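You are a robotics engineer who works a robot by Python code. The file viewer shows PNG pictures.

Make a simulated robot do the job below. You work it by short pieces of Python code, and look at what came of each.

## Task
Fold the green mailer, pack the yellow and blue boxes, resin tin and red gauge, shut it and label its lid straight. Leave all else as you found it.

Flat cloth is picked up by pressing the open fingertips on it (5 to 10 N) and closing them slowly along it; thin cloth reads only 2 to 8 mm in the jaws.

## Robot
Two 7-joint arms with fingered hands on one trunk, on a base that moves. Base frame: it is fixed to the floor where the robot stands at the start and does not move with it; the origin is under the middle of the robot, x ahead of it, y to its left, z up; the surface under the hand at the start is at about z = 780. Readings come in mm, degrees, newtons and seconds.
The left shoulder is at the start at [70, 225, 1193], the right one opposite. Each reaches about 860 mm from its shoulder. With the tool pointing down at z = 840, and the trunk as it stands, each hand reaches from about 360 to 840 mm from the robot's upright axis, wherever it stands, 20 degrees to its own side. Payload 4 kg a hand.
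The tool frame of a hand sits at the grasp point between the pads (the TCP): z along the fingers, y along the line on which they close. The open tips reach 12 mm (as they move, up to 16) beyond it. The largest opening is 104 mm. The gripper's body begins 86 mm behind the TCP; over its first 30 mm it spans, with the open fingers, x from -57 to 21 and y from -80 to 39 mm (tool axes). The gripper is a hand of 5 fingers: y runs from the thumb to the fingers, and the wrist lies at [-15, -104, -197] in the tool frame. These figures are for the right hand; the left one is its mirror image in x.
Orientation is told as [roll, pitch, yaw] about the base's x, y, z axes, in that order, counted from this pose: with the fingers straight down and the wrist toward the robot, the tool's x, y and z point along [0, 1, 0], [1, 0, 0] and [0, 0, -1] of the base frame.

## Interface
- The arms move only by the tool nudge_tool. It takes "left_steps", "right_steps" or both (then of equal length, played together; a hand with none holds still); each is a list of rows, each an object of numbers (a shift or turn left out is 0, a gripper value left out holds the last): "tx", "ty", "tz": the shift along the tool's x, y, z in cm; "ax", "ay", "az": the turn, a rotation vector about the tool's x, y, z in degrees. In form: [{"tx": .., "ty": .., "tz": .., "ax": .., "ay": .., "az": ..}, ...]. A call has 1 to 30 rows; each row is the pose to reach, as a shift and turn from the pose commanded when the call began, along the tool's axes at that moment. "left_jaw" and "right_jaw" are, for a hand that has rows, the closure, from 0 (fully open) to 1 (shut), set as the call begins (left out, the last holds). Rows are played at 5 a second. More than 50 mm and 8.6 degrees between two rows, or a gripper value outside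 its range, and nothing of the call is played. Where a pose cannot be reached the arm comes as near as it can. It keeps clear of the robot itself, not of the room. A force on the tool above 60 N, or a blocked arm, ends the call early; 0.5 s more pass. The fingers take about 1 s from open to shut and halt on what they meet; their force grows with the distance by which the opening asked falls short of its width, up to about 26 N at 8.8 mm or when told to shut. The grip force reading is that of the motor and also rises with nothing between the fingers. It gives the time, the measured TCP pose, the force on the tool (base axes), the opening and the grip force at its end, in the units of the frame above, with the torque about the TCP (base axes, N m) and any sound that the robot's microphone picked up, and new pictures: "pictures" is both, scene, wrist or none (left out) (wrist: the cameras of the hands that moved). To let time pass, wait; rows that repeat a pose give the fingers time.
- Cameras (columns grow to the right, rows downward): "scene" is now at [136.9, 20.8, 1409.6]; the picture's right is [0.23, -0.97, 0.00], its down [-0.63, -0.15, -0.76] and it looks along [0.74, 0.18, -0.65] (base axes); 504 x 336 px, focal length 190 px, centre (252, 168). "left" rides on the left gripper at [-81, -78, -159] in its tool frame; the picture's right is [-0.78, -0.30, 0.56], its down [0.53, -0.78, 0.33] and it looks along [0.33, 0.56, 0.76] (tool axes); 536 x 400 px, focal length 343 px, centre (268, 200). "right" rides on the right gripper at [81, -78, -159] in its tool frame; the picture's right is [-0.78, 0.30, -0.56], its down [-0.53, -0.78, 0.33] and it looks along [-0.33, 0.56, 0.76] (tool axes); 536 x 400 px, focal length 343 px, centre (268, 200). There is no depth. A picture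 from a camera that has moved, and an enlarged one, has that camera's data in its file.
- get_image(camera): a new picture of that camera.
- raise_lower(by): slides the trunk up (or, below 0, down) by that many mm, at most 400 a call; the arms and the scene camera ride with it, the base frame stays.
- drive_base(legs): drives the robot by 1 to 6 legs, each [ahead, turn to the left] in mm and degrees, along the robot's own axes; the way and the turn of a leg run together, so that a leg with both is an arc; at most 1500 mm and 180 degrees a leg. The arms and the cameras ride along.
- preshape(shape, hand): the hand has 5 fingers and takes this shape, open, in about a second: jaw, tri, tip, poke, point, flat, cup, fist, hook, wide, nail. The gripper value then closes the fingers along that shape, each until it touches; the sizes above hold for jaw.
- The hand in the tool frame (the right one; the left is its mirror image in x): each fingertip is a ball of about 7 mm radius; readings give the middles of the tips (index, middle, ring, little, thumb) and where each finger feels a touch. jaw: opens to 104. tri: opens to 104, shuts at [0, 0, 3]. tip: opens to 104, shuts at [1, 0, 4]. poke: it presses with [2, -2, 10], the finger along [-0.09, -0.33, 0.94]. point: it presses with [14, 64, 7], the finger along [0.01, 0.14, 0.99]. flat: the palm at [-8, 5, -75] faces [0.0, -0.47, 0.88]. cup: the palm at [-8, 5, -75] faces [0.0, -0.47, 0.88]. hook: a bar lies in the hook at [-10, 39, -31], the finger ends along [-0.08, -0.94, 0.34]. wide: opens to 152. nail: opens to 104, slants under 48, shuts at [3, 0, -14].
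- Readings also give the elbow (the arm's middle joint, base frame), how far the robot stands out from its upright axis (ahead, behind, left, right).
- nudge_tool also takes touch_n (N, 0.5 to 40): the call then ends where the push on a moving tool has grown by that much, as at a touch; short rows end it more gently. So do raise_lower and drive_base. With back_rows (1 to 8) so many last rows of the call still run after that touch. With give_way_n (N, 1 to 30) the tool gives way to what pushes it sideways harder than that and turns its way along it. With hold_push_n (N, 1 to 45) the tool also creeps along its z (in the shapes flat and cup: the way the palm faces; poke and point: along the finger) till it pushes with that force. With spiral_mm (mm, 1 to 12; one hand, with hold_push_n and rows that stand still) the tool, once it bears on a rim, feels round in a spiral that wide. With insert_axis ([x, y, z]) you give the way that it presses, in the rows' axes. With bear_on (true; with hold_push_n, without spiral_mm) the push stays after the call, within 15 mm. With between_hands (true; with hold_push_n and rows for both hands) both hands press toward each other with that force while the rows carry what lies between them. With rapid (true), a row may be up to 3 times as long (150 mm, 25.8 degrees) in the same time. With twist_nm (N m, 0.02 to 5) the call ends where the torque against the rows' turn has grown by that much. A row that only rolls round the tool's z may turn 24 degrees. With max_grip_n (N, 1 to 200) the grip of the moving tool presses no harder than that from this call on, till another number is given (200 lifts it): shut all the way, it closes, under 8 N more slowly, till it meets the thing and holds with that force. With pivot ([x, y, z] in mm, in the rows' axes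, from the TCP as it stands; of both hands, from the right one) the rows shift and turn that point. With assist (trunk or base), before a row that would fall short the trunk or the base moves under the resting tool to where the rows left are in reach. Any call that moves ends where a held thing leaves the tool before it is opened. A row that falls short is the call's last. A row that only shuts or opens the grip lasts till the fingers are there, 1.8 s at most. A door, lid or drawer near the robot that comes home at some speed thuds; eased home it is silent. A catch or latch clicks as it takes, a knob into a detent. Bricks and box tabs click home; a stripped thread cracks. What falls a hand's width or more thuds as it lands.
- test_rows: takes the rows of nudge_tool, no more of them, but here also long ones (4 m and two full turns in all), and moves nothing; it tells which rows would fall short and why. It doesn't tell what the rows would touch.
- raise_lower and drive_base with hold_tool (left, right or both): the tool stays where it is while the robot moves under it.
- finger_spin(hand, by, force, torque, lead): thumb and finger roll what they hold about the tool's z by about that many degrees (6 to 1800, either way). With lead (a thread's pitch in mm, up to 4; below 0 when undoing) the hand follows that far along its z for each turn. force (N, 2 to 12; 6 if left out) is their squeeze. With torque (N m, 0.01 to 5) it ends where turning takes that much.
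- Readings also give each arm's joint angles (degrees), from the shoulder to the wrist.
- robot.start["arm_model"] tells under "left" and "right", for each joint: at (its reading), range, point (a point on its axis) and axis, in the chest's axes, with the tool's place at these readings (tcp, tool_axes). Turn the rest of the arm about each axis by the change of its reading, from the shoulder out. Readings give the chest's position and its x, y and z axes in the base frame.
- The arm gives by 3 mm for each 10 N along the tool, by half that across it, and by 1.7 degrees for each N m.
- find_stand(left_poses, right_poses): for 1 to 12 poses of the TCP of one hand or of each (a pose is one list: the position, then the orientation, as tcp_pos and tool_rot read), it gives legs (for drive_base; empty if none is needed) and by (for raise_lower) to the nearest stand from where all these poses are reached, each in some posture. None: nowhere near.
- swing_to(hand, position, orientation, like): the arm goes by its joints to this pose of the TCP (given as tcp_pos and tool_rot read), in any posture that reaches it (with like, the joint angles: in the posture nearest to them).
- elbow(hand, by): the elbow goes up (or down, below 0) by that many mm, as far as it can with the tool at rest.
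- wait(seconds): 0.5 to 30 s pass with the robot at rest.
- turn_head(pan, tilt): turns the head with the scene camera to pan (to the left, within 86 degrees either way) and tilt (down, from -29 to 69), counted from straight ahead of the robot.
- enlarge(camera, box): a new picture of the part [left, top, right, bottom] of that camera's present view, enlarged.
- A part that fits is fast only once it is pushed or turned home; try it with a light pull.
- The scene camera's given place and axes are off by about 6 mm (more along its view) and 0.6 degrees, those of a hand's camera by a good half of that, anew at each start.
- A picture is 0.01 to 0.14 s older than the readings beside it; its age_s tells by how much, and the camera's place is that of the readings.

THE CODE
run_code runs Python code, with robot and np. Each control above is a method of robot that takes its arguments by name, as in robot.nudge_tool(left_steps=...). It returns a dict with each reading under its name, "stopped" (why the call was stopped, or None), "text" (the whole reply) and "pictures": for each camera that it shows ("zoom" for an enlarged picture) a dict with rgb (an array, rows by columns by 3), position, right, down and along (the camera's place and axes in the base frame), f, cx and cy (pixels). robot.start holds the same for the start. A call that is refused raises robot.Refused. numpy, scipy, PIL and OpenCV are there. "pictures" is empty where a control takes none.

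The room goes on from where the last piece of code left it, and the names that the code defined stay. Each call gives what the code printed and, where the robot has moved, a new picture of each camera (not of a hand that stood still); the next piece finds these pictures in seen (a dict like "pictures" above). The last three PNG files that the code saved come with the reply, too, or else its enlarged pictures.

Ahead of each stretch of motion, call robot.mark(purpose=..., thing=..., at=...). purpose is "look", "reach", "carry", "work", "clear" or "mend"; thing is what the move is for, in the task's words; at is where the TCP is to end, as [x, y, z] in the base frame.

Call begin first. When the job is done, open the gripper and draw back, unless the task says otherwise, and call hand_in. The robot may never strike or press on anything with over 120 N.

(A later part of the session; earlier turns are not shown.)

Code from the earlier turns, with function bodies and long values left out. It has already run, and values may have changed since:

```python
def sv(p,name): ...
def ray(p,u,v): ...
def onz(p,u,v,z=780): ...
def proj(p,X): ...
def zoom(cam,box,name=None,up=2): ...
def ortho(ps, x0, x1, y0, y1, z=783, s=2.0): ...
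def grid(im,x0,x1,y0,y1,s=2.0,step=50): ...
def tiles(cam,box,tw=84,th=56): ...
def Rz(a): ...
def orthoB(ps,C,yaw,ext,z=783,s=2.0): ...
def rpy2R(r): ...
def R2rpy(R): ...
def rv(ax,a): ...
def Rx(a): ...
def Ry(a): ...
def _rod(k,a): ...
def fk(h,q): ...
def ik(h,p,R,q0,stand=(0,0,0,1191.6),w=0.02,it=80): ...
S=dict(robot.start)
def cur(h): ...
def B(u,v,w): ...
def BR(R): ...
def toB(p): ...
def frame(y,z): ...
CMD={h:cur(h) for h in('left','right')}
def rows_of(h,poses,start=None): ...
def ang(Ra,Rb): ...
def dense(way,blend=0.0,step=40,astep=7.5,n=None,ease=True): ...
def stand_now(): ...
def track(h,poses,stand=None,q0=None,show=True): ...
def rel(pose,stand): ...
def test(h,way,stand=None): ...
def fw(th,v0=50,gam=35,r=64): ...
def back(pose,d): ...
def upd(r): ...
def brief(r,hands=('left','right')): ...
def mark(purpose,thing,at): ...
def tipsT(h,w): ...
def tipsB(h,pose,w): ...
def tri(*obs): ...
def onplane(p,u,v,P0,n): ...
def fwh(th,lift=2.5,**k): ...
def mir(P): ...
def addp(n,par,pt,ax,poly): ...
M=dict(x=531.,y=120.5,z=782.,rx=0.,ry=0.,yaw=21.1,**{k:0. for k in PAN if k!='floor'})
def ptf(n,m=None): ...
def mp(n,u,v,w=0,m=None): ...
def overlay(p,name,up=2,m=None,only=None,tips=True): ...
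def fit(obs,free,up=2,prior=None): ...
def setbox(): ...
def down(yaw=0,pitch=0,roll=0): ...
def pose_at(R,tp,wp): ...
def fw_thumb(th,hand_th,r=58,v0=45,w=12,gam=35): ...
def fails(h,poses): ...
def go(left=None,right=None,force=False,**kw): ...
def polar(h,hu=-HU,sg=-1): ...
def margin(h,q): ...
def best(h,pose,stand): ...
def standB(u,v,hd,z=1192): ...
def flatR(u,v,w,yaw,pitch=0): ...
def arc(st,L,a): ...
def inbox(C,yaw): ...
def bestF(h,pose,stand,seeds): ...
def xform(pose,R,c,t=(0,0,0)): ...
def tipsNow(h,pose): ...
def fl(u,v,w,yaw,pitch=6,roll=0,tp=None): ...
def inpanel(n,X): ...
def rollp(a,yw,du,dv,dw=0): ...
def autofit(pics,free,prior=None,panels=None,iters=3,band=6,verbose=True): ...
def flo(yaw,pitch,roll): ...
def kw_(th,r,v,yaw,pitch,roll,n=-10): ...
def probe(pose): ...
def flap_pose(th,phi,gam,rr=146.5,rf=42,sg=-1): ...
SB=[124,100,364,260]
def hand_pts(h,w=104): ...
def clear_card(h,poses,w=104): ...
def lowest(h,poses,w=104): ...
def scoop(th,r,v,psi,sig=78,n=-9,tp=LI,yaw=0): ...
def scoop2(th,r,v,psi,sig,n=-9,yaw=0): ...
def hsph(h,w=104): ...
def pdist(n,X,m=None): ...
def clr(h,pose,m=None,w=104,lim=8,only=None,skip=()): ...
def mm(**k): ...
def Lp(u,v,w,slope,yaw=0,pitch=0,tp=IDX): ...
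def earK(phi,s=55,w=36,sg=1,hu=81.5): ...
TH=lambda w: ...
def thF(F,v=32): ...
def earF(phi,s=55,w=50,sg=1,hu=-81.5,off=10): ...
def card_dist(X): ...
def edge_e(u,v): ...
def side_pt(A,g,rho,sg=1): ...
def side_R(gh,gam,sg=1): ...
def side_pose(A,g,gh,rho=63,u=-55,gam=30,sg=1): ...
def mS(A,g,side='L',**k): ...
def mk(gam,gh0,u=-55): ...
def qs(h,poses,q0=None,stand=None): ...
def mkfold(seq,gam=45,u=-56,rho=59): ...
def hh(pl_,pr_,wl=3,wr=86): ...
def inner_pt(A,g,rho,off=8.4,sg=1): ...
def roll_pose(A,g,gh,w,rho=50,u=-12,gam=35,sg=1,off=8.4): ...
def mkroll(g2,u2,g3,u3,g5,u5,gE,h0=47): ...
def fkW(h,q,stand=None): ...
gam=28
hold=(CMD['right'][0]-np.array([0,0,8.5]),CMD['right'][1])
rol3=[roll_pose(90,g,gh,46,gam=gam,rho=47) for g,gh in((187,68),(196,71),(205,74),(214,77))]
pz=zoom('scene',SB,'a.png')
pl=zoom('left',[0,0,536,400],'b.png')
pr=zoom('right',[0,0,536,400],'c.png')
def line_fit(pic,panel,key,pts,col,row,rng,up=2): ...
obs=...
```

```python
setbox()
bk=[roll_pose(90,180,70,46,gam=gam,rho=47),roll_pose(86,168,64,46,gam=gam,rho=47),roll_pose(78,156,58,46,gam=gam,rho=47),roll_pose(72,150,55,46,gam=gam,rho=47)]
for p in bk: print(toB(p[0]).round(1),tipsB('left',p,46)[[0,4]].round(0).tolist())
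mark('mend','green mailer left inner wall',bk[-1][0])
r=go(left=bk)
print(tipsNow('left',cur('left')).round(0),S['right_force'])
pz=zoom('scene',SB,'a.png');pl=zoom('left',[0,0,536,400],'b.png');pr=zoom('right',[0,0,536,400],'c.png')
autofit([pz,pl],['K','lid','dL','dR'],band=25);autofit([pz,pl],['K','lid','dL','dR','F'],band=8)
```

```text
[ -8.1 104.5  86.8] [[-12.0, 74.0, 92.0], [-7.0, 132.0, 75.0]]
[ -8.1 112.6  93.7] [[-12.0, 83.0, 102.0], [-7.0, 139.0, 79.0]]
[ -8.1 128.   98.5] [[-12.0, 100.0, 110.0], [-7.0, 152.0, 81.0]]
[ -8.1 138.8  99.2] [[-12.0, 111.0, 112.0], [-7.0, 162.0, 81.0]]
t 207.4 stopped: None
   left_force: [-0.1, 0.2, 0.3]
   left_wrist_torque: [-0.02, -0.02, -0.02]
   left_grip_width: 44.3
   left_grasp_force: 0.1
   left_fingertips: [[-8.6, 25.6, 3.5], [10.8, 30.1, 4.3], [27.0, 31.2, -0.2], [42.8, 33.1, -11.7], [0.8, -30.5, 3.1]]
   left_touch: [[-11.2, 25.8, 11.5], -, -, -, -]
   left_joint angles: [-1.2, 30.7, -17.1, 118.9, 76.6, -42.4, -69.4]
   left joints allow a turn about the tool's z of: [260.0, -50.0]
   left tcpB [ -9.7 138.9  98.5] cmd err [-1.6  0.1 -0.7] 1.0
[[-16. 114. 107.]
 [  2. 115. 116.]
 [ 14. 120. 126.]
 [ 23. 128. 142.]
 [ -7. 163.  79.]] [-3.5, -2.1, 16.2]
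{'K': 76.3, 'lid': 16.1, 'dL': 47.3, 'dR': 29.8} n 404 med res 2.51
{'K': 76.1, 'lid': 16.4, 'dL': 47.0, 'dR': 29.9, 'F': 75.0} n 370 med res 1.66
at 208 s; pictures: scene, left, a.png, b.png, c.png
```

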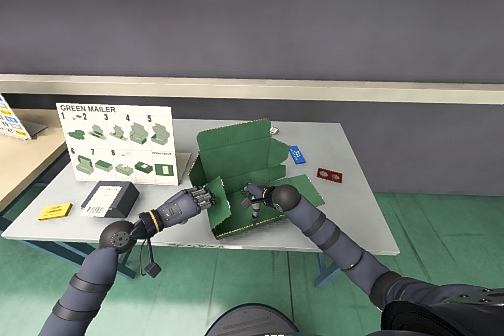

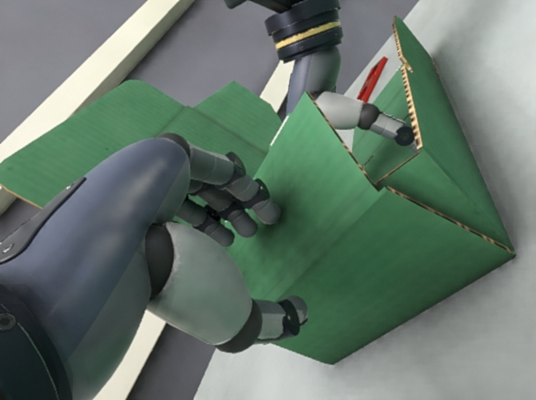

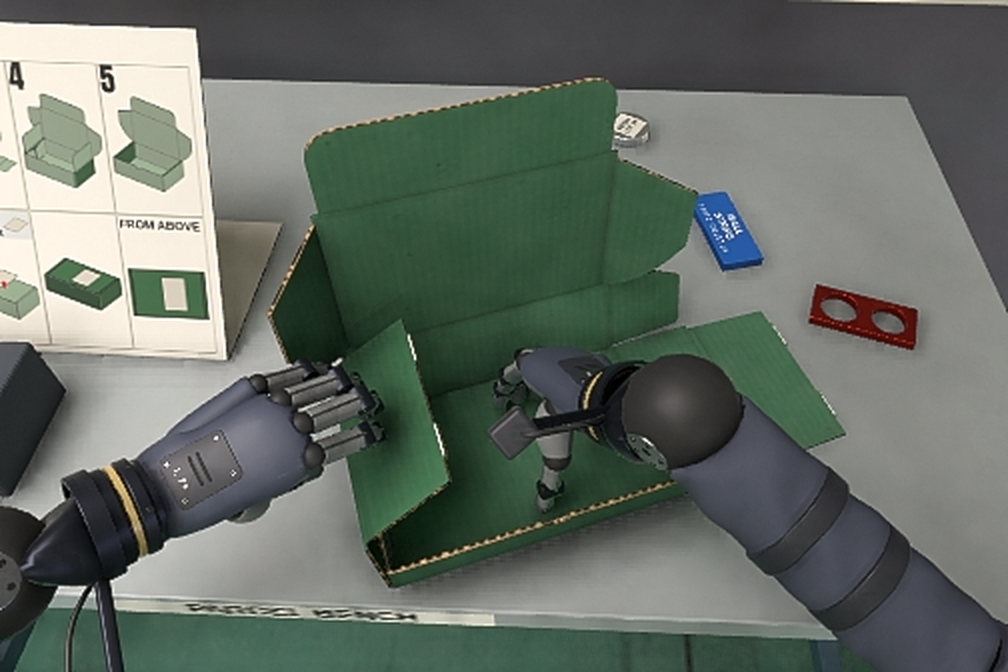

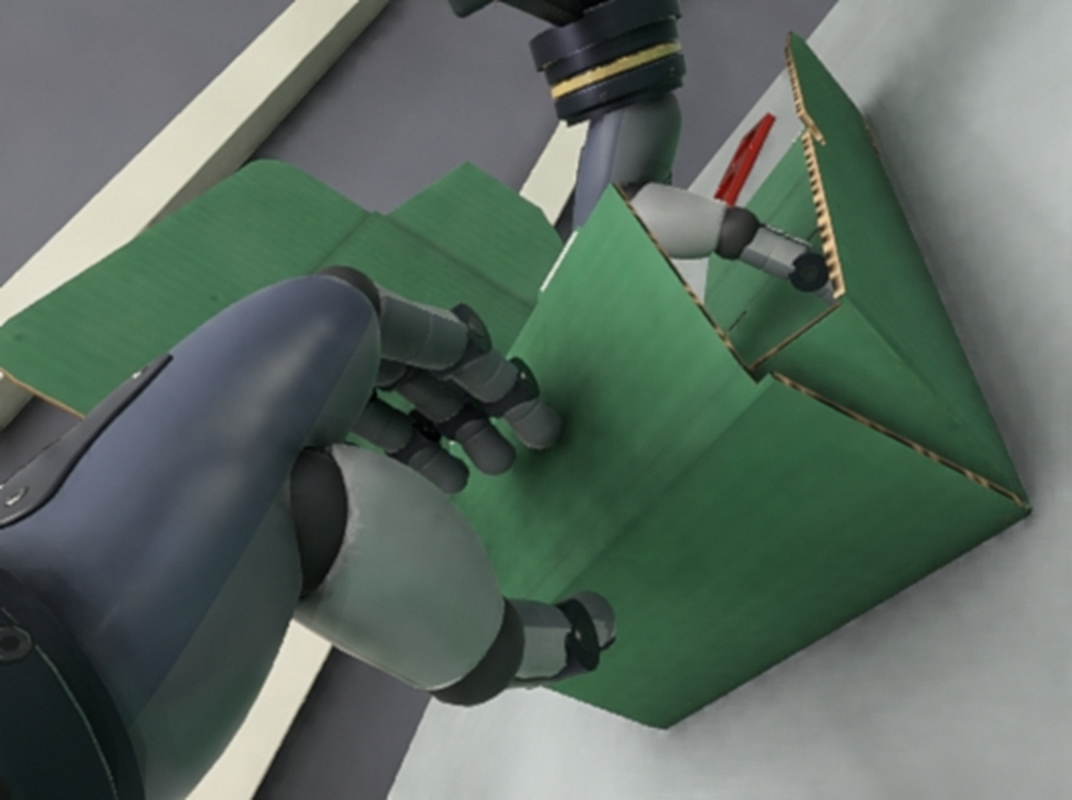

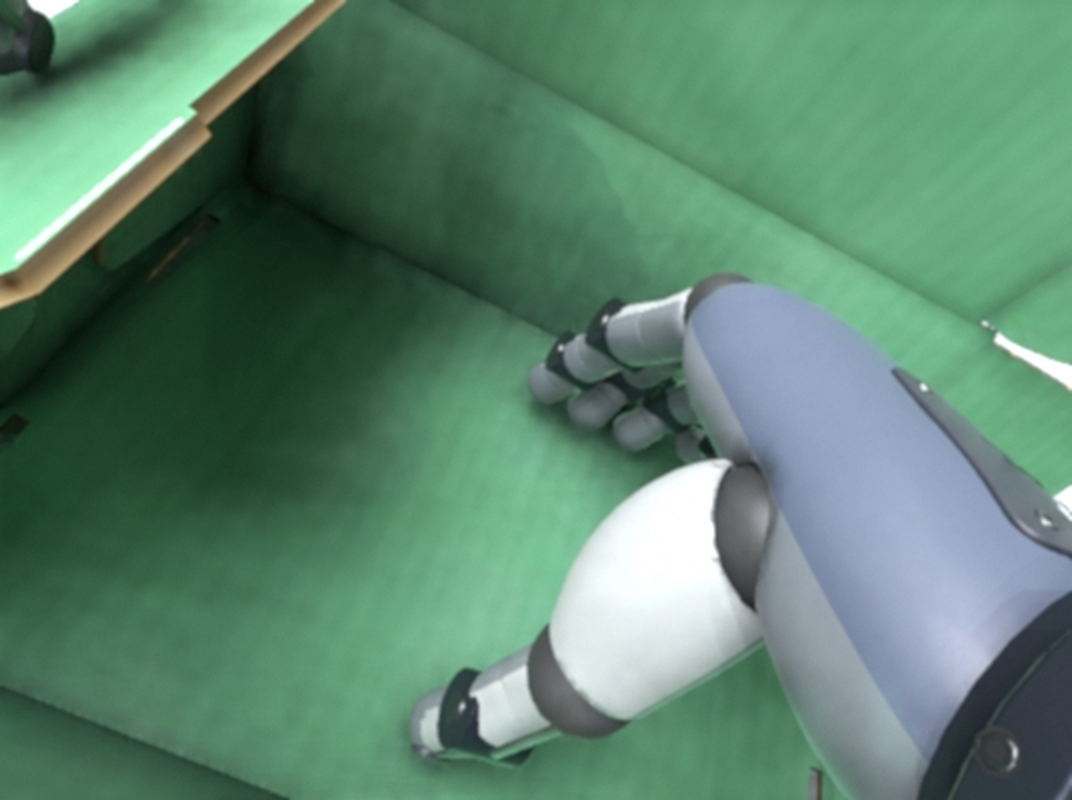

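```python
M.update(oL=77,sL=30,iL=32,eFL=88,eKL=93)
obs=[(pz,'iL',(-76,285,0),450,481),(pz,'iL',(76,285,0),402,319),(pz,'oL',(-83,126,0),391,586),(pz,'F',(-158.5,123.5,0),391,570),(pz,'iR',(-76,-285,0),845,435),(pz,'iR',(76,-285,0),762,312),(pz,'oL',(-83,203.5,0),365,546),
(pl,'oL',(-83,203.5,0),772,374),(pl,'oL',(-83,126,0),1030,509),(pl,'oL',(83,126,0),665,727),(pl,'F',(-158.5,123.5,0),841,294),(pl,'iL',(-76,285,0),615,184),(pl,'iL',(-78.5,210,0),755,378),
(pr,'iL',(-57,288,0),32,297),(pr,'iL',(-29,288,0),207,129),(pr,'floor',(60,120,1.4),216,218),(pr,'floor',(27,120,1.4),152,277),(pr,'eKL',(87,199,0),105,265)]
fit(obs,['x','y','yaw','oL','sL','iL','F','eKL'],prior={'sL':0.05,'iL':0.05})
print(line_fit(pl,'eFL','eFL',[(-156.5,123.5),(-152.5,175)],756,365,range(60,150,2)))
setbox();P,R=cur('left')
for t in S['left_fingertips']: X=P+R@np.array(t);print(toB(X).round(1),inpanel('iL',X).round(1),inpanel('oL',X).round(1))
overlay(pl,'a.png');overlay(pr,'b.png');overlay(pz,'c.png')
```

```text
{'x': 536.8, 'y': 149.0, 'yaw': 33.3, 'oL': 83.5, 'sL': 39.6, 'iL': 22.4, 'F': 74.6, 'eKL': 91.8} res mm [1.5 2.4 4.2 0.3 3.1 2.  3.8 4.8 5.5 5.5 4.  2.3 2.3 1.5 1.  0.6 2.8 2.4]
[(np.float64(0.9), 108), (np.float64(2.2), 106), (np.float64(2.4), 110)]
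[-15.7 112.4 107.1] [-15.7 239.2  -9.5] [-15.7 230.5  25.5]
[  1.9 113.2 116.4] [  1.9 243.8 -17.6] [  1.9 239.9  25.7]
[ 14.3 118.7 126.5] [ 14.3 245.  -29. ] [ 14.3 250.5  21.4]
[ 23.  126.9 142. ] [ 23.  246.9 -46.5] [ 23.  266.9  15. ]
[ -7.2 161.4  79.3] [ -7.2 183.1 -14.2] [ -7.2 208.5 -26.3]
at 208 s; pictures: a.png, b.png, c.png
```

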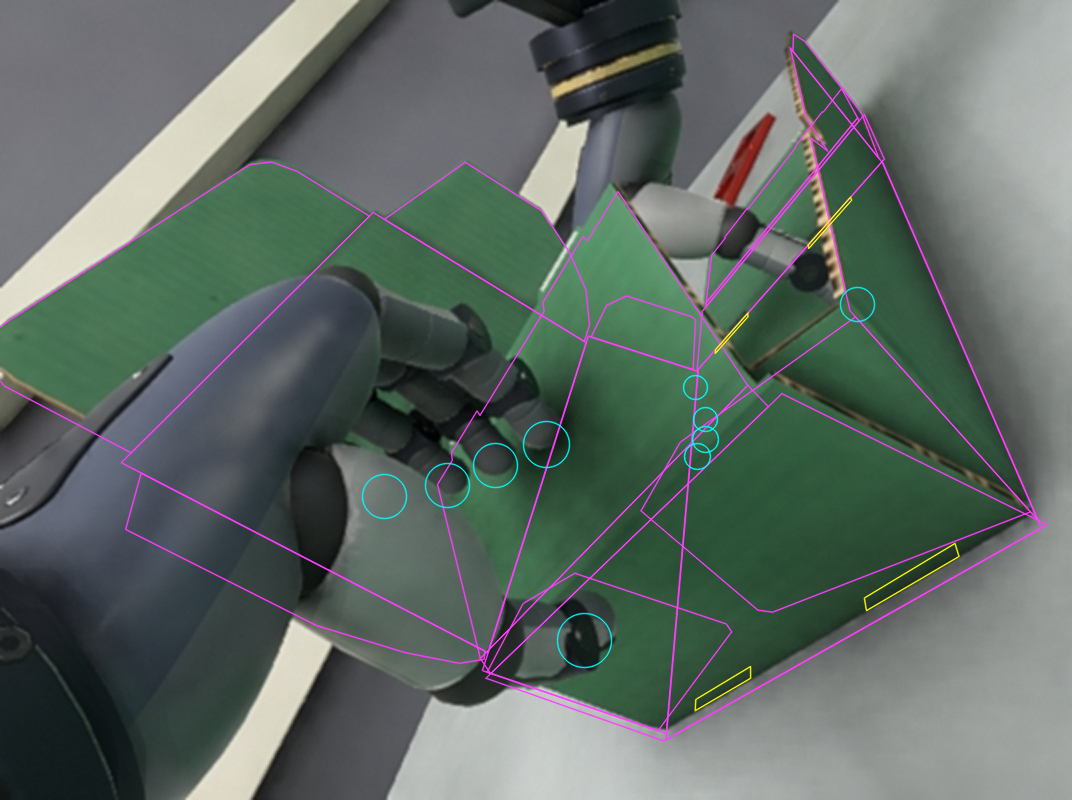

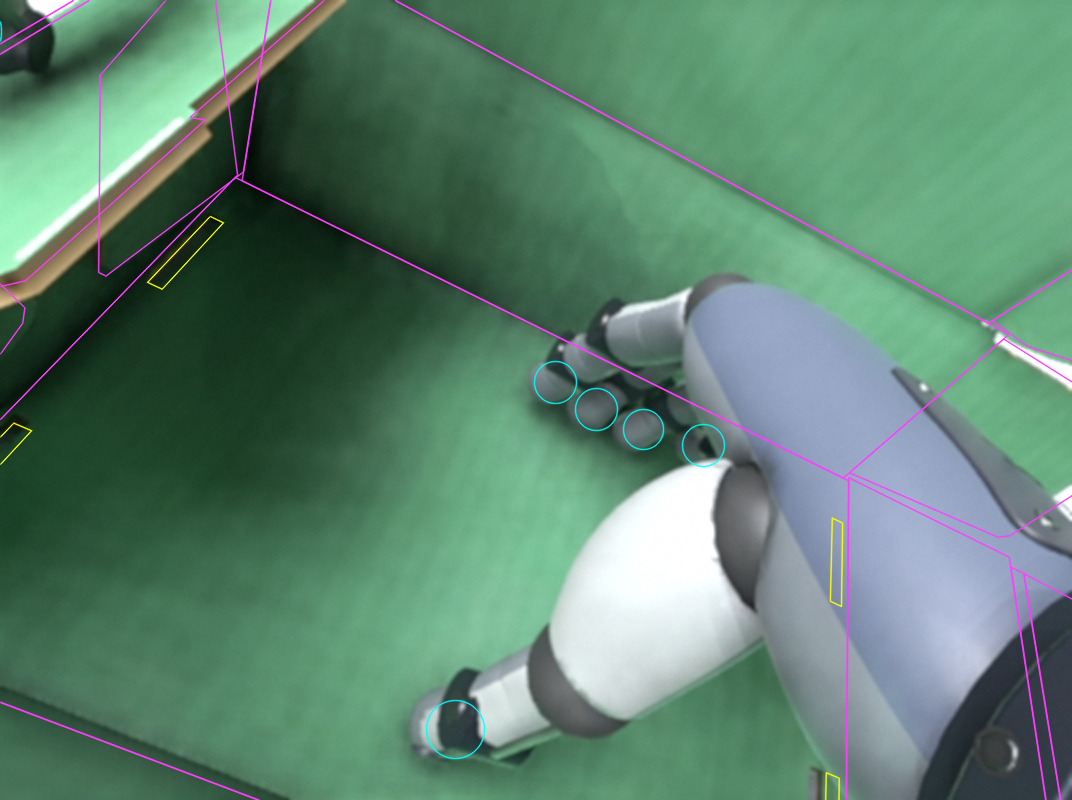

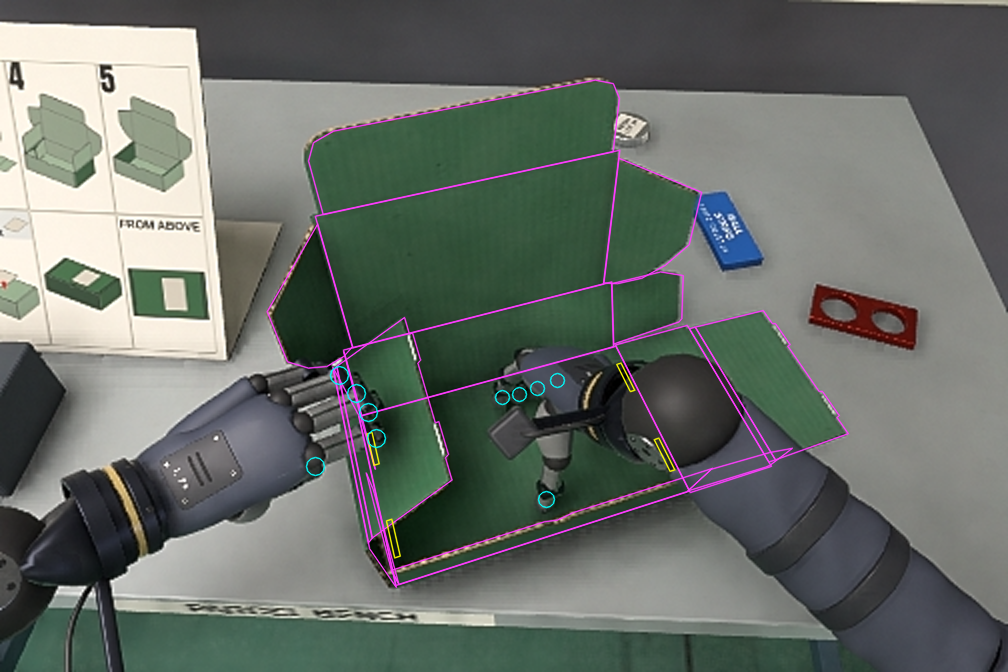

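```python
zb=zoom('scene',[200,215,250,250],'b.png');za=zoom('left',[340,120,470,217],'a.png');zc=zoom('right',[0,80,160,230],'c.png')
for e in (80,90,100,110):
    m=mm(eFL=e);print(e,[ (proj(zb,mp('eFL',*p,m=m))*2).round().tolist() for p in((-156.5,123.5),(-154.5,149))],[(proj(zc,mp('eFL',*p,m=m))*2).round().tolist() for p in((-87,199),(-140,200))])
```

```text
80 [[355.0, 401.0], [291.0, 249.0]] [[-62.0, 365.0], [-481.0, -18.0]]
90 [[355.0, 401.0], [318.0, 238.0]] [[94.0, 421.0], [-247.0, 70.0]]
100 [[355.0, 401.0], [347.0, 232.0]] [[231.0, 496.0], [-47.0, 183.0]]
110 [[355.0, 401.0], [376.0, 231.0]] [[347.0, 591.0], [121.0, 320.0]]
at 208 s; pictures: b.png, a.png, c.png
```

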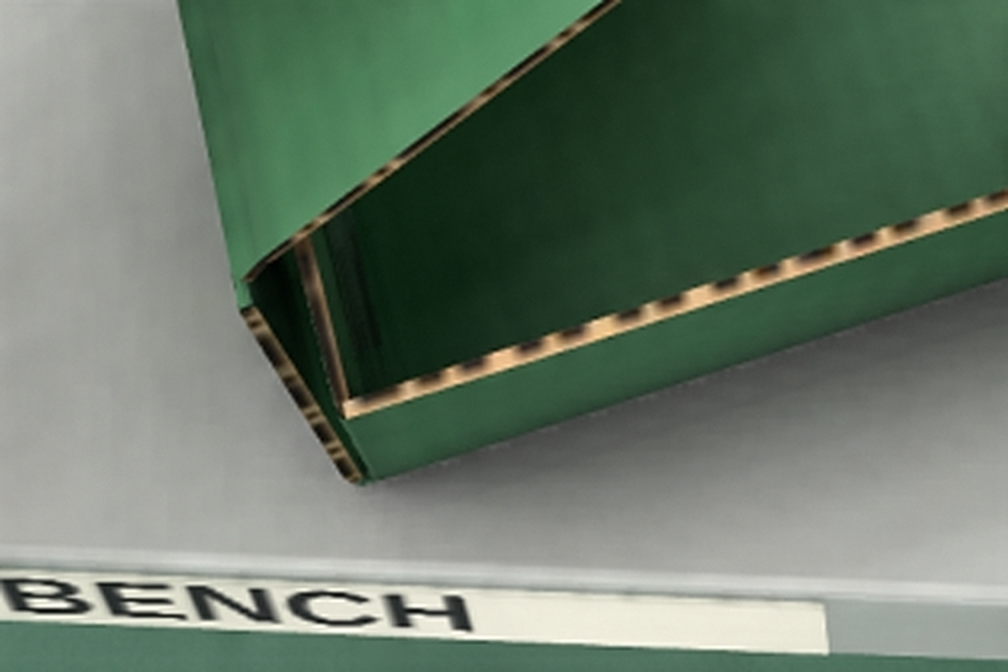

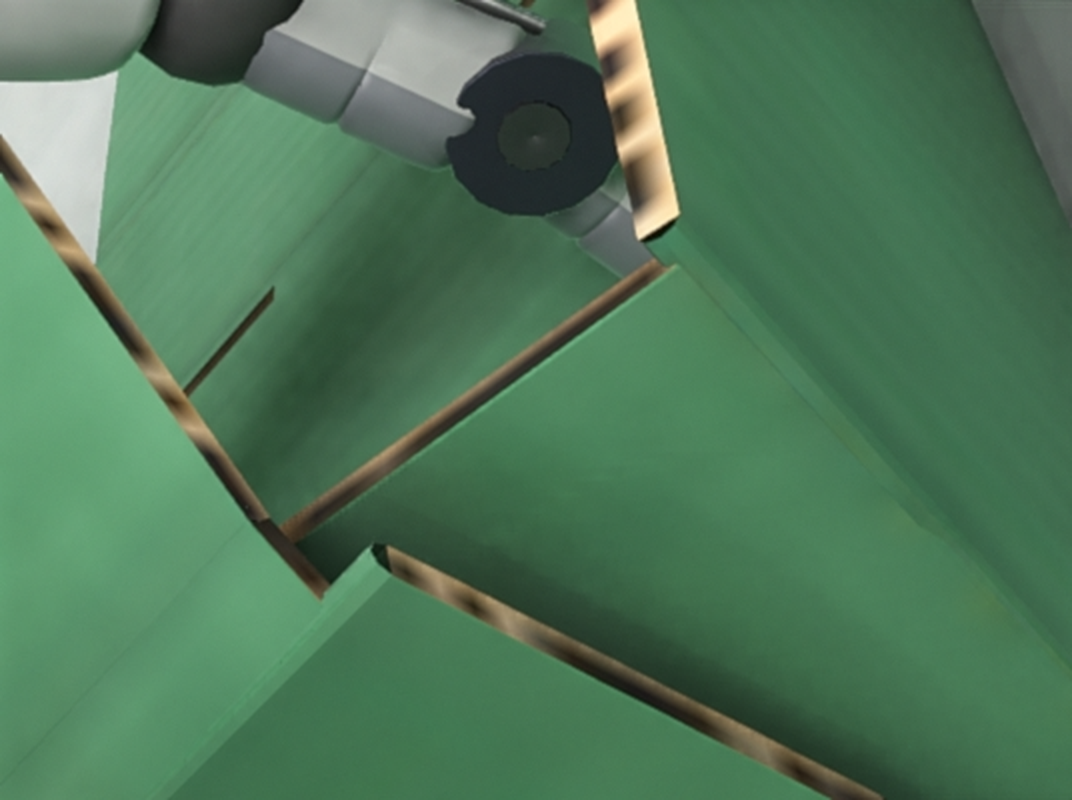

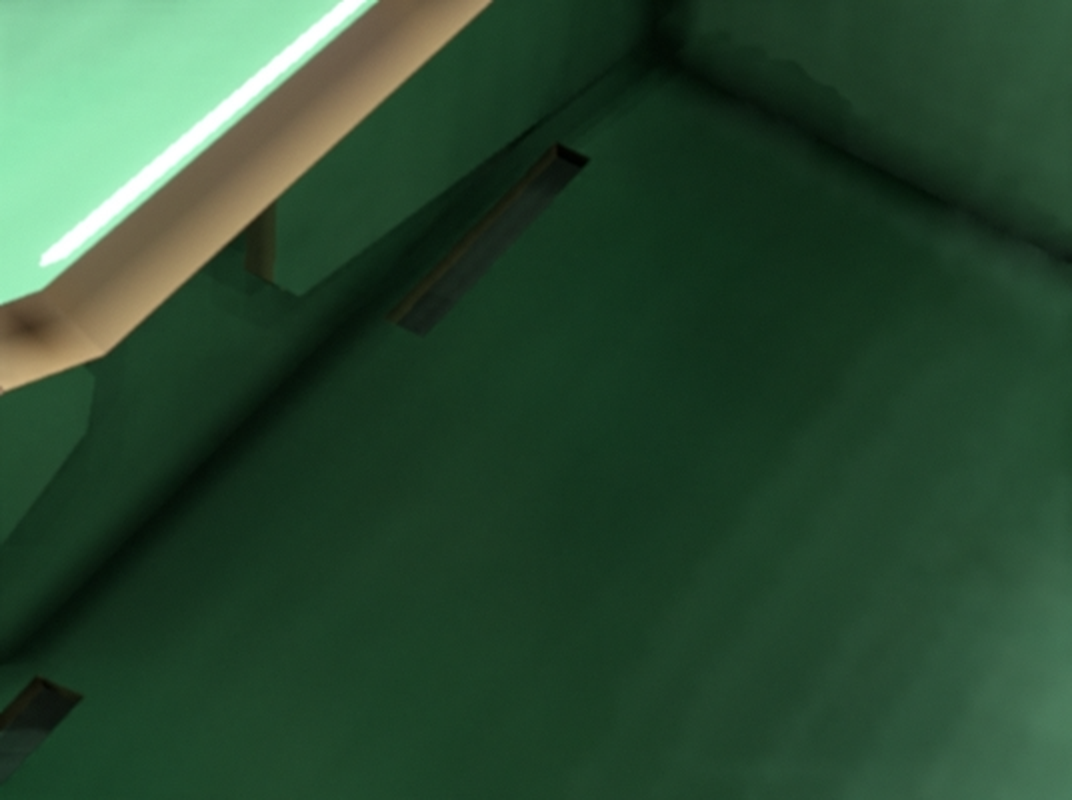

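```python
def pr_pose(g,w,vt=138.5,rho=48,A=85,gam=28,u=-12,sg=1):
    "index on the inner panel at angle g, thumb tip at |v|=vt"
    v,wz=inner_pt(A,g,rho);s=np.clip((vt-v)/(w+14),0,1)
    gh=np.degrees(np.arcsin(s));R=side_R(gh,gam,sg)
    for _ in range(4):
        p=pose_at(R,[-6*sg,w/2+7,3],B(u,sg*v,wz));t=toB(p[0]+R@TH(w));gh=min(90,gh+(vt-abs(t[1]))/max(0.25,(w+14)*np.cos(np.radians(gh))*np.pi/180));R=side_R(gh,gam,sg)
    return pose_at(R,[-6*sg,w/2+7,3],B(u,sg*v,wz)),gh
s0=CMD['left']
pA,gA=pr_pose(143,60);rows=dense([s0,pA],step=20,astep=7,ease=False)
for g in (154,165,174,182):
    p,gh=pr_pose(g,60);rows.append(p);print(g,round(gh))
for p in rows: print(toB(p[0]).round(1),tipsB('left',p,60)[[0,4]].round(0).tolist(),clr('left',p,w=60,lim=10,skip=('iL','oL','sL')))
print(fails('left',rows));o,w=qs('left',rows);print(o.round()[::2])
```

```text
154 38
165 44
174 47
182 49
[ -8.  133.3  97.3] [[-12.0, 102.0, 117.0], [-7.0, 160.0, 72.0]] 
[ -8.  129.1  95.3] [[-12.0, 100.0, 119.0], [-7.0, 153.0, 67.0]] 
[ -8.1 124.9  93.3] [[-12.0, 98.0, 119.0], [-7.0, 146.0, 63.0]] 
[ -8.1 120.8  91.4] [[-12.0, 97.0, 120.0], [-7.0, 139.0, 59.0]] eFL:T 8(-118,211)
[ -8.1 117.1  87. ] [[-12.0, 90.0, 113.0], [-7.0, 139.0, 57.0]] eFL:T 8(-116,210)
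[ -8.1 114.3  81.4] [[-12.0, 85.0, 104.0], [-7.0, 139.0, 53.0]] eFL:T 7(-112,209)
[ -8.1 112.6  75.8] [[-12.0, 82.0, 97.0], [-7.0, 139.0, 49.0]] eFL:T 6(-109,208)
[ -8.1 111.6  70. ] [[-12.0, 80.0, 90.0], [-7.0, 139.0, 45.0]] eFL:T 6(-104,207)
None
[[  -4.   29.  -16.  116.   88.  -39.  -80.]
 [  -7.   22.  -12.  109.  107.  -42. -100.]
 [  -6.   21.  -14.  108.  106.  -40. -100.]
 [  -3.   27.  -20.  111.   92.  -35.  -87.]]
at 208 s; pictures: scene
```

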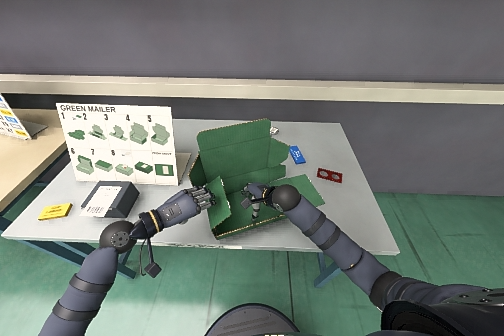

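```python
def ip(v,w,gh,wd=60,u=-12,gam=28): return pose_at(side_R(gh,gam),[-6,wd/2+7,3],B(u,v,w))
rows=[ip(110,119,48),ip(108,127,41),ip(102,127,36),pA]+rows[4:]
for p in rows: print(tipsB('left',p,60)[[0,4]].round(0).tolist())
hold=(CMD['right'][0]-np.array([0,0,3.]),CMD['right'][1])
mark('work','green mailer left inner wall',rows[-1][0])
r=go(left=rows,right=[hold],lj=0.42)
print(tipsNow('left',cur('left')).round(0))
pz=zoom('scene',SB,'a.png');pl=zoom('left',[0,0,536,400],'b.png');pr=zoom('right',[0,0,536,400],'c.png')
autofit([pz,pl],['K','lid','dL','dR'],band=25);autofit([pz,pl],['K','lid','dL','dR','F'],band=8)
```

```text
[[-12.0, 110.0, 119.0], [-7.0, 167.0, 72.0]]
[[-12.0, 108.0, 127.0], [-7.0, 159.0, 74.0]]
[[-12.0, 102.0, 127.0], [-7.0, 148.0, 69.0]]
[[-12.0, 97.0, 120.0], [-7.0, 139.0, 59.0]]
[[-12.0, 90.0, 113.0], [-7.0, 139.0, 57.0]]
[[-12.0, 85.0, 104.0], [-7.0, 139.0, 53.0]]
[[-12.0, 82.0, 97.0], [-7.0, 139.0, 49.0]]
[[-12.0, 80.0, 90.0], [-7.0, 139.0, 45.0]]
t 209.9 stopped: None
   left_force: [1.7, -1.4, 6.4]
   left_wrist_torque: [-0.17, -0.12, 0.04]
   left_grip_width: 62.3
   left_grasp_force: 0.0
   left_fingertips: [[-5.7, 42.2, 4.1], [10.7, 36.8, 3.9], [27.4, 37.9, 0.8], [41.4, 39.6, -11.7], [-0.4, -38.6, 2.7]]
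   left_touch: [[-9.7, 42.7, 9.1], -, -, -, -]
   left_joint angles: [-2.6, 26.6, -20.2, 111.8, 87.0, -36.0, -83.6]
   right_force: [-4.7, -4.2, 23.8]
   right_wrist_torque: [-0.4, 0.21, -0.15]
   right_grip_width: 87.3
   right_grasp_force: 0.1
   right_fingertips: [[6.5, 49.4, 4.2], [-11.3, 52.0, 4.3], [-26.3, 51.2, -0.1], [-41.9, 48.3, -14.9], [0.5, -52.1, 3.5]]
   right_touch: [-, [-14.7, 53.7, 12.2], [-31.2, 54.3, 8.0], -, [-5.8, -56.5, 8.1]]
   right_joint angles: [12.0, 21.3, -32.9, 112.2, 16.6, -68.2, 36.4]
   left joints allow a turn about the tool's z of: [260.0, -50.0]
   right joints allow a turn about the tool's z of: [70.0, -210.0]
   left tcpB [ -9.1 111.4  73. ] cmd err [-1.  -0.2  3. ] 0.1
   right tcpB [-1.4 -6.4 14.6] cmd err [-0.8  2.4 10.5] 0.4
[[-12.  75.  96.]
 [  2.  85.  98.]
 [ 15.  91. 107.]
 [ 22. 101. 121.]
 [ -8. 139.  46.]]
{'K': 77.6, 'lid': 18.0, 'dL': 49.0, 'dR': 33.1} n 386 med res 2.32
{'K': 78.3, 'lid': 17.2, 'dL': 48.8, 'dR': 32.5, 'F': 78.5} n 388 med res 1.56
at 210 s; pictures: scene, left, a.png, b.png, c.png
```

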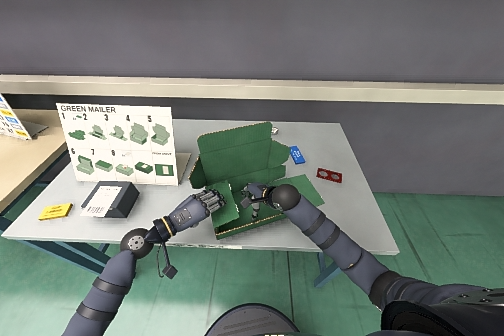

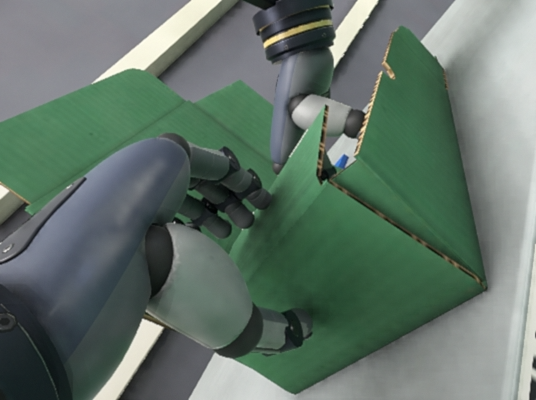

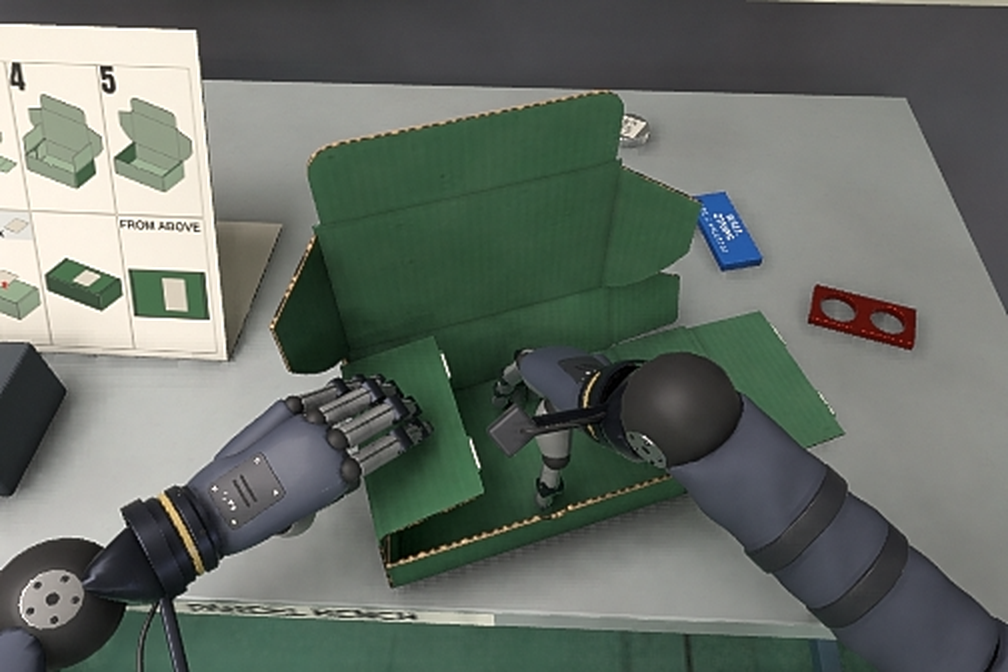

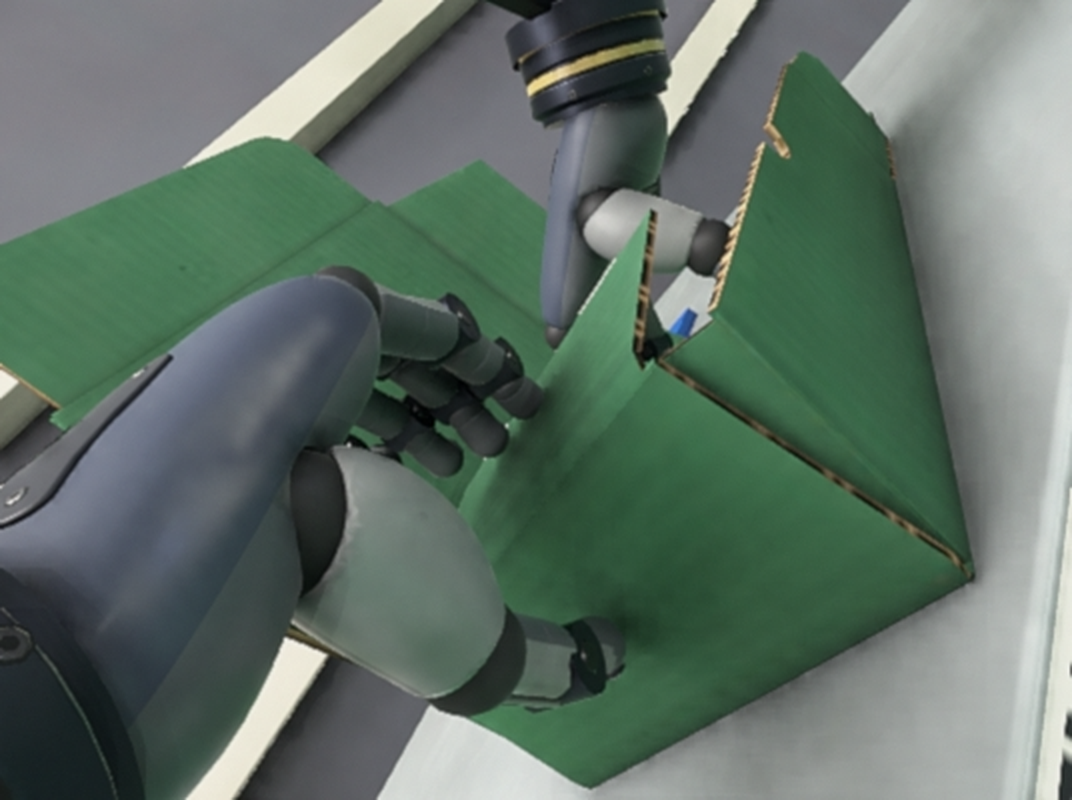

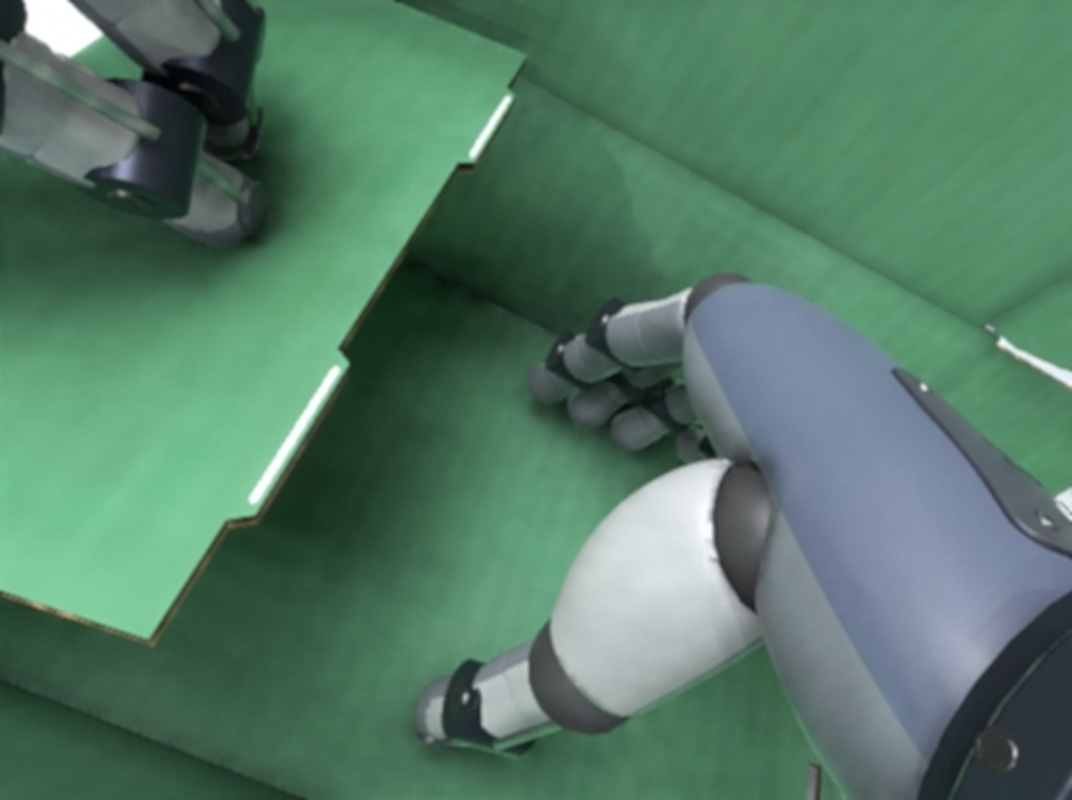

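```python
zb=zoom('scene',[200,215,250,250],'b.png');za=zoom('left',[290,130,400,212],'a.png');zc=zoom('scene',[195,170,245,205],'c.png')
obs=[(pz,'iL',(-76,285,0),483,492),(pz,'iL',(76,285,0),433,336),(pz,'oL',(-83,126,0),391,587),(pz,'F',(-158.5,123.5,0),391,565),(pz,'iR',(-76,-285,0),844,435),(pz,'iR',(76,-285,0),762,312),
(pl,'oL',(-83,203.5,0),660,360),(pl,'oL',(-83,126,0),972,577),(pl,'oL',(83,126,0),592,787),(pl,'F',(-158.5,123.5,0),714,309),(pl,'iL',(-76,285,0),653,212),
(pr,'iL',(-76,285,0),153,641),(pr,'iL',(76,285,0),526,57)]
fit(obs,['x','y','yaw','oL','sL','iL','F'],prior={'sL':0.05,'iL':0.05})
```

```text
{'x': 536.7, 'y': 148.6, 'yaw': 33.3, 'oL': 90.7, 'sL': 21.6, 'iL': 60.0, 'F': 77.0} res mm [1.  1.1 4.4 0.3 3.6 1.6 3.1 4.8 4.7 2.8 1.5 1.7 1.8]
at 210 s; pictures: b.png, a.png, c.png
```

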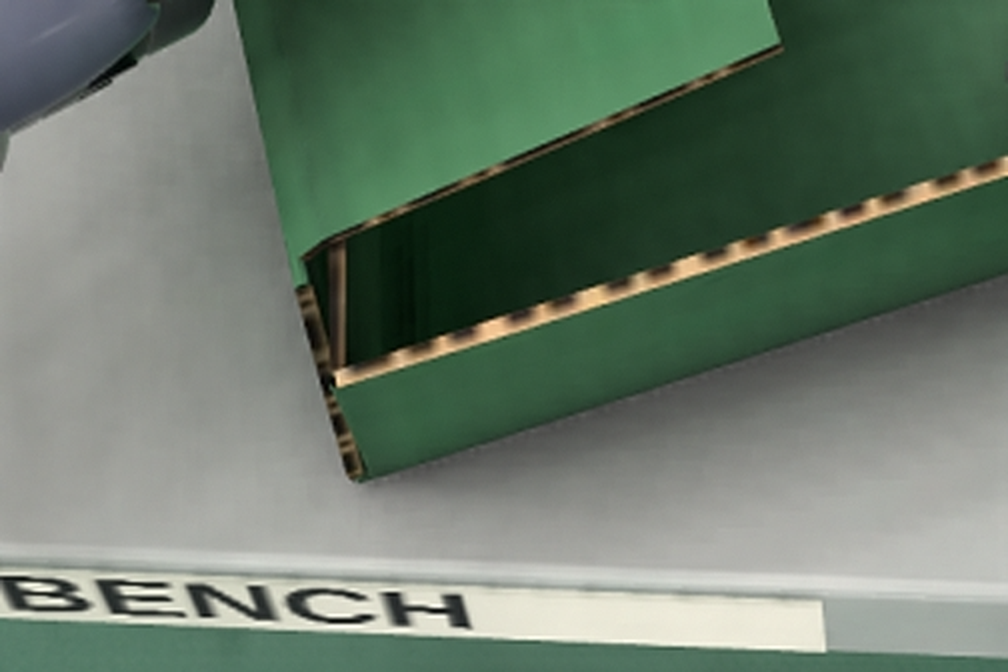

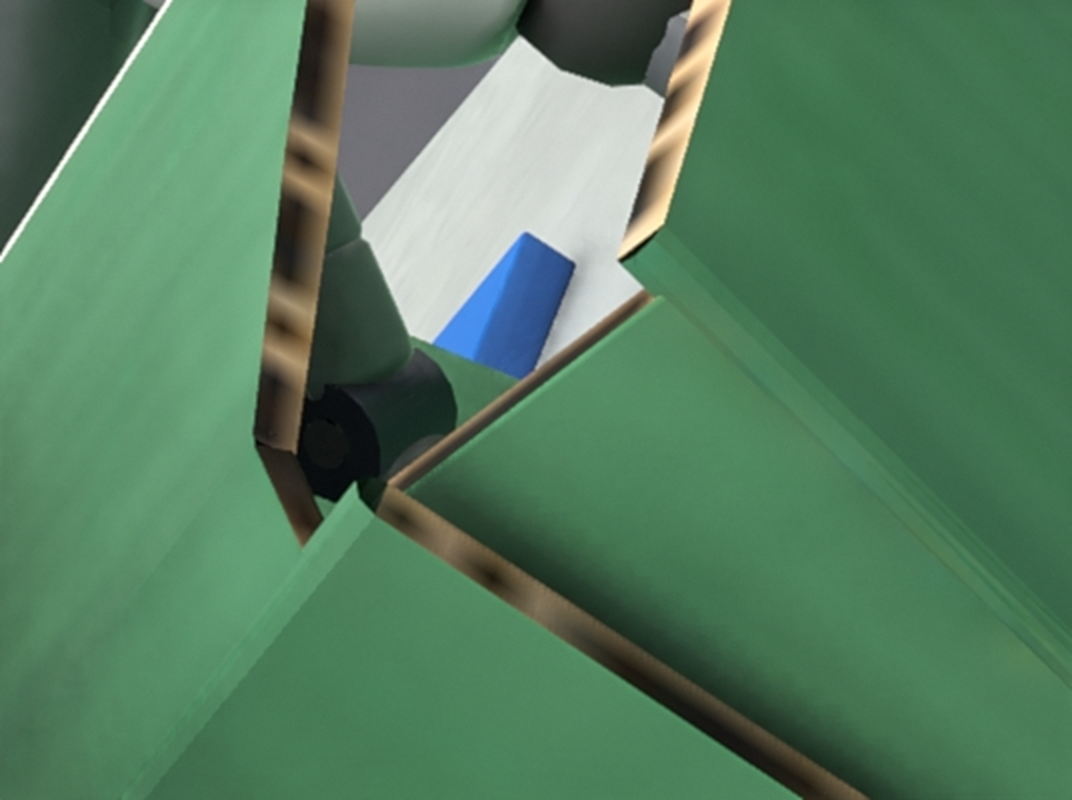

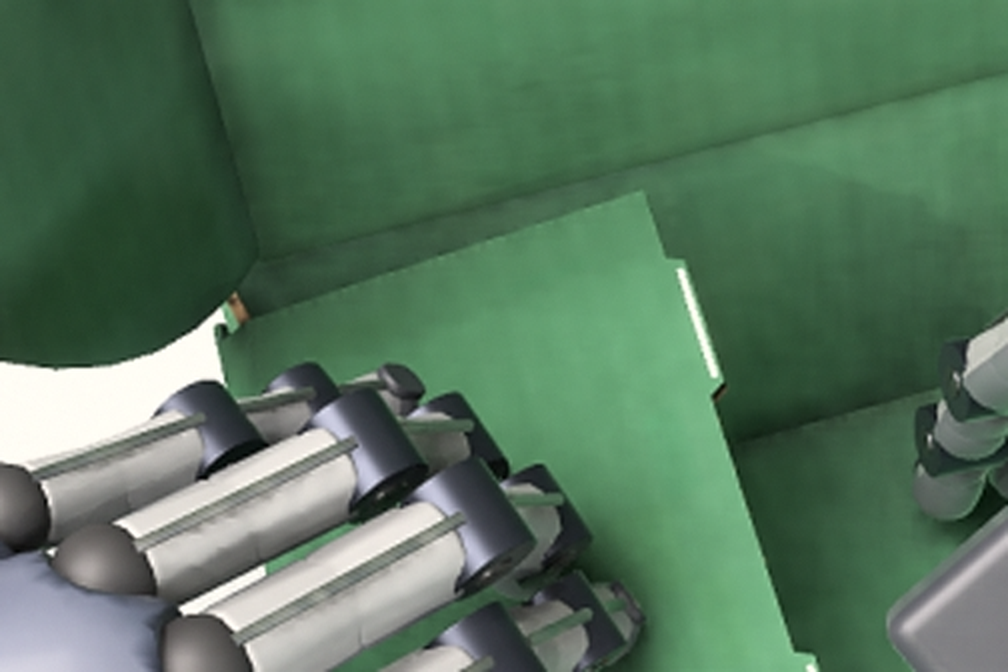

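```python
setbox();M.update(eFL=102,eKL=103,eFR=0,eKR=-4)
def Rp(u,v,w,slope,yaw=0,pitch=0,wd=86): return pose_at(down(yaw,pitch,0)@Ry(90-slope),[6,wd/2+7,3],B(u,v,w))
r0=CMD['right']
tp=lambda u,v,w,p=0:pose_at(down(0,p,15),TH(86),B(u,v,w))
wayF=[r0,(r0[0]+np.array([0,0,40.]),r0[1]),tp(-58,-22,90,-8),tp(-108,-30,94,-6),tp(-114,-34,62,2)]
aF=dense(wayF,step=36,blend=0.45)
pF=[tp(-102,-35,59,4),tp(-92,-35,59,4),tp(-87.5,-35,59,4)]
for p in aF: print(tipsB('right',p,86)[[0,4]].round(0).tolist(),clr('right',p,w=86,lim=10),hh(cur('left'),p,60,86))
for p,F in zip(pF,(79,88,91)): print(clr('right',p,mm(F=F),w=86,lim=10))
k0=pF[-1]
wayK=[k0,tp(-96,-45,96,0),Rp(40,-170,100,58,0,4),Rp(70,-228,82,42,0,10),Rp(112,-218,64,34,0,16),Rp(112,-150,56,31,0,19)]
aK=dense(wayK,step=42,blend=0.5)
pK=[Rp(104,-135,54,30,0,21),Rp(95,-133,53,30,0,23),Rp(90,-133,49,30,0,24),Rp(89.5,-133,45,30,0,24)]
for p in aK: print(tipsB('right',p,86)[[0,4]].round(0).tolist(),clr('right',p,mm(F=85),w=86,lim=10))
for p,K in zip(pK,(78,84,89,90)): print(tipsB('right',p,86)[[0,3,4]].round(0).tolist(),clr('right',p,mm(F=85,K=K),w=86,lim=12))
print(fails('right',aF+pF+aK),len(aF),len(aK));o,w=qs('right',aF+pF+aK+pK);print(o.round()[::3],w)
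```

```text
[[50.0, -2.0, 23.0], [-50.0, -8.0, 18.0]] floor:R 8(50,-35) table:R 10 I2-cam 80
[[47.0, -6.0, 54.0], [-52.0, -12.0, 54.0]]  I-T2 91
[[38.0, -15.0, 74.0], [-62.0, -21.0, 86.0]]  M-I 95
[[7.0, -22.0, 82.0], [-93.0, -28.0, 93.0]] F:T 10(-174,-27) I-I 90
[[-11.0, -26.0, 74.0], [-111.0, -32.0, 77.0]] F:T 4(-162,-32) I-I 94
[[-14.0, -28.0, 66.0], [-114.0, -34.0, 62.0]] F:T1 7(-164,-38) I-I1 97
F:T1 -1(-158,-39)
F:T 0(-140,-34)
F:T -1(-140,-34)
[[8.0, -35.0, 83.0], [-92.0, -41.0, 79.0]] F:T -4(-160,-40)
[[10.0, -61.0, 97.0], [-90.0, -67.0, 95.0]] F:T 10(-176,-67)
[[21.0, -99.0, 98.0], [-79.0, -105.0, 94.0]] 
[[31.0, -137.0, 99.0], [-69.0, -143.0, 92.0]] 
[[42.0, -171.0, 98.0], [-58.0, -177.0, 88.0]] 
[[54.0, -196.0, 92.0], [-45.0, -202.0, 77.0]] 
[[67.0, -219.0, 84.0], [-31.0, -224.0, 64.0]] 
[[90.0, -223.0, 73.0], [-6.0, -228.0, 47.0]] 
[[111.0, -206.0, 63.0], [16.0, -211.0, 31.0]] eKR:I 7(148,-207)
[[112.0, -169.0, 58.0], [18.0, -173.0, 23.0]] eKR:I1 0(152,-186)
[[112.0, -150.0, 56.0], [19.0, -154.0, 19.0]] eKR:M2 -4(147,-198)
[[104.0, -135.0, 54.0], [116.0, -175.0, 23.0], [12.0, -139.0, 14.0]] floor:T 10(12,-138) K:I 7(138,-134) eKR:I1 -10(150,-159) oR:T 5(12,-138) table:T 7
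[[95.0, -133.0, 53.0], [108.0, -173.0, 22.0], [5.0, -137.0, 10.0]] floor:T 6(4,-136) K:I 4(135,-132) eKR:R2 -11(129,-194) oR:T 1(4,-136) table:T 3
[[90.0, -133.0, 49.0], [104.0, -173.0, 18.0], [1.0, -137.0, 4.0]] floor:T 3(0,-136) K:I 4(130,-133) eKR:R2 -11(124,-194) oR:T -5(0,-136) table:T -3
[[90.0, -133.0, 45.0], [103.0, -173.0, 14.0], [0.0, -137.0, 0.0]] floor:T 2(0,-136) K:I 4(126,-133) eKR:R2 -11(120,-194) oR:T -8(0,-136) iR:P1 12(17,-251) table:T -7
None 6 11
[[ 13.  21. -33. 112.  17. -69.  36.]
 [ 18.  24. -28. 123.  28. -91.  39.]
 [  7.  28. -28. 128.  19. -75.  38.]
 [ 11.  28. -27. 127.  24. -80.  38.]
 [  7.  39.  -9. 116.  55. -65.  23.]
 [ 10.  38.  -0.  87.  90. -60. -10.]
 [ 17.  24.  -0.  68. 101. -61. -32.]
 [ 12.  20.   1.  71. 103. -60. -38.]] 0.18343194481951253
at 210 s; pictures: scene
```

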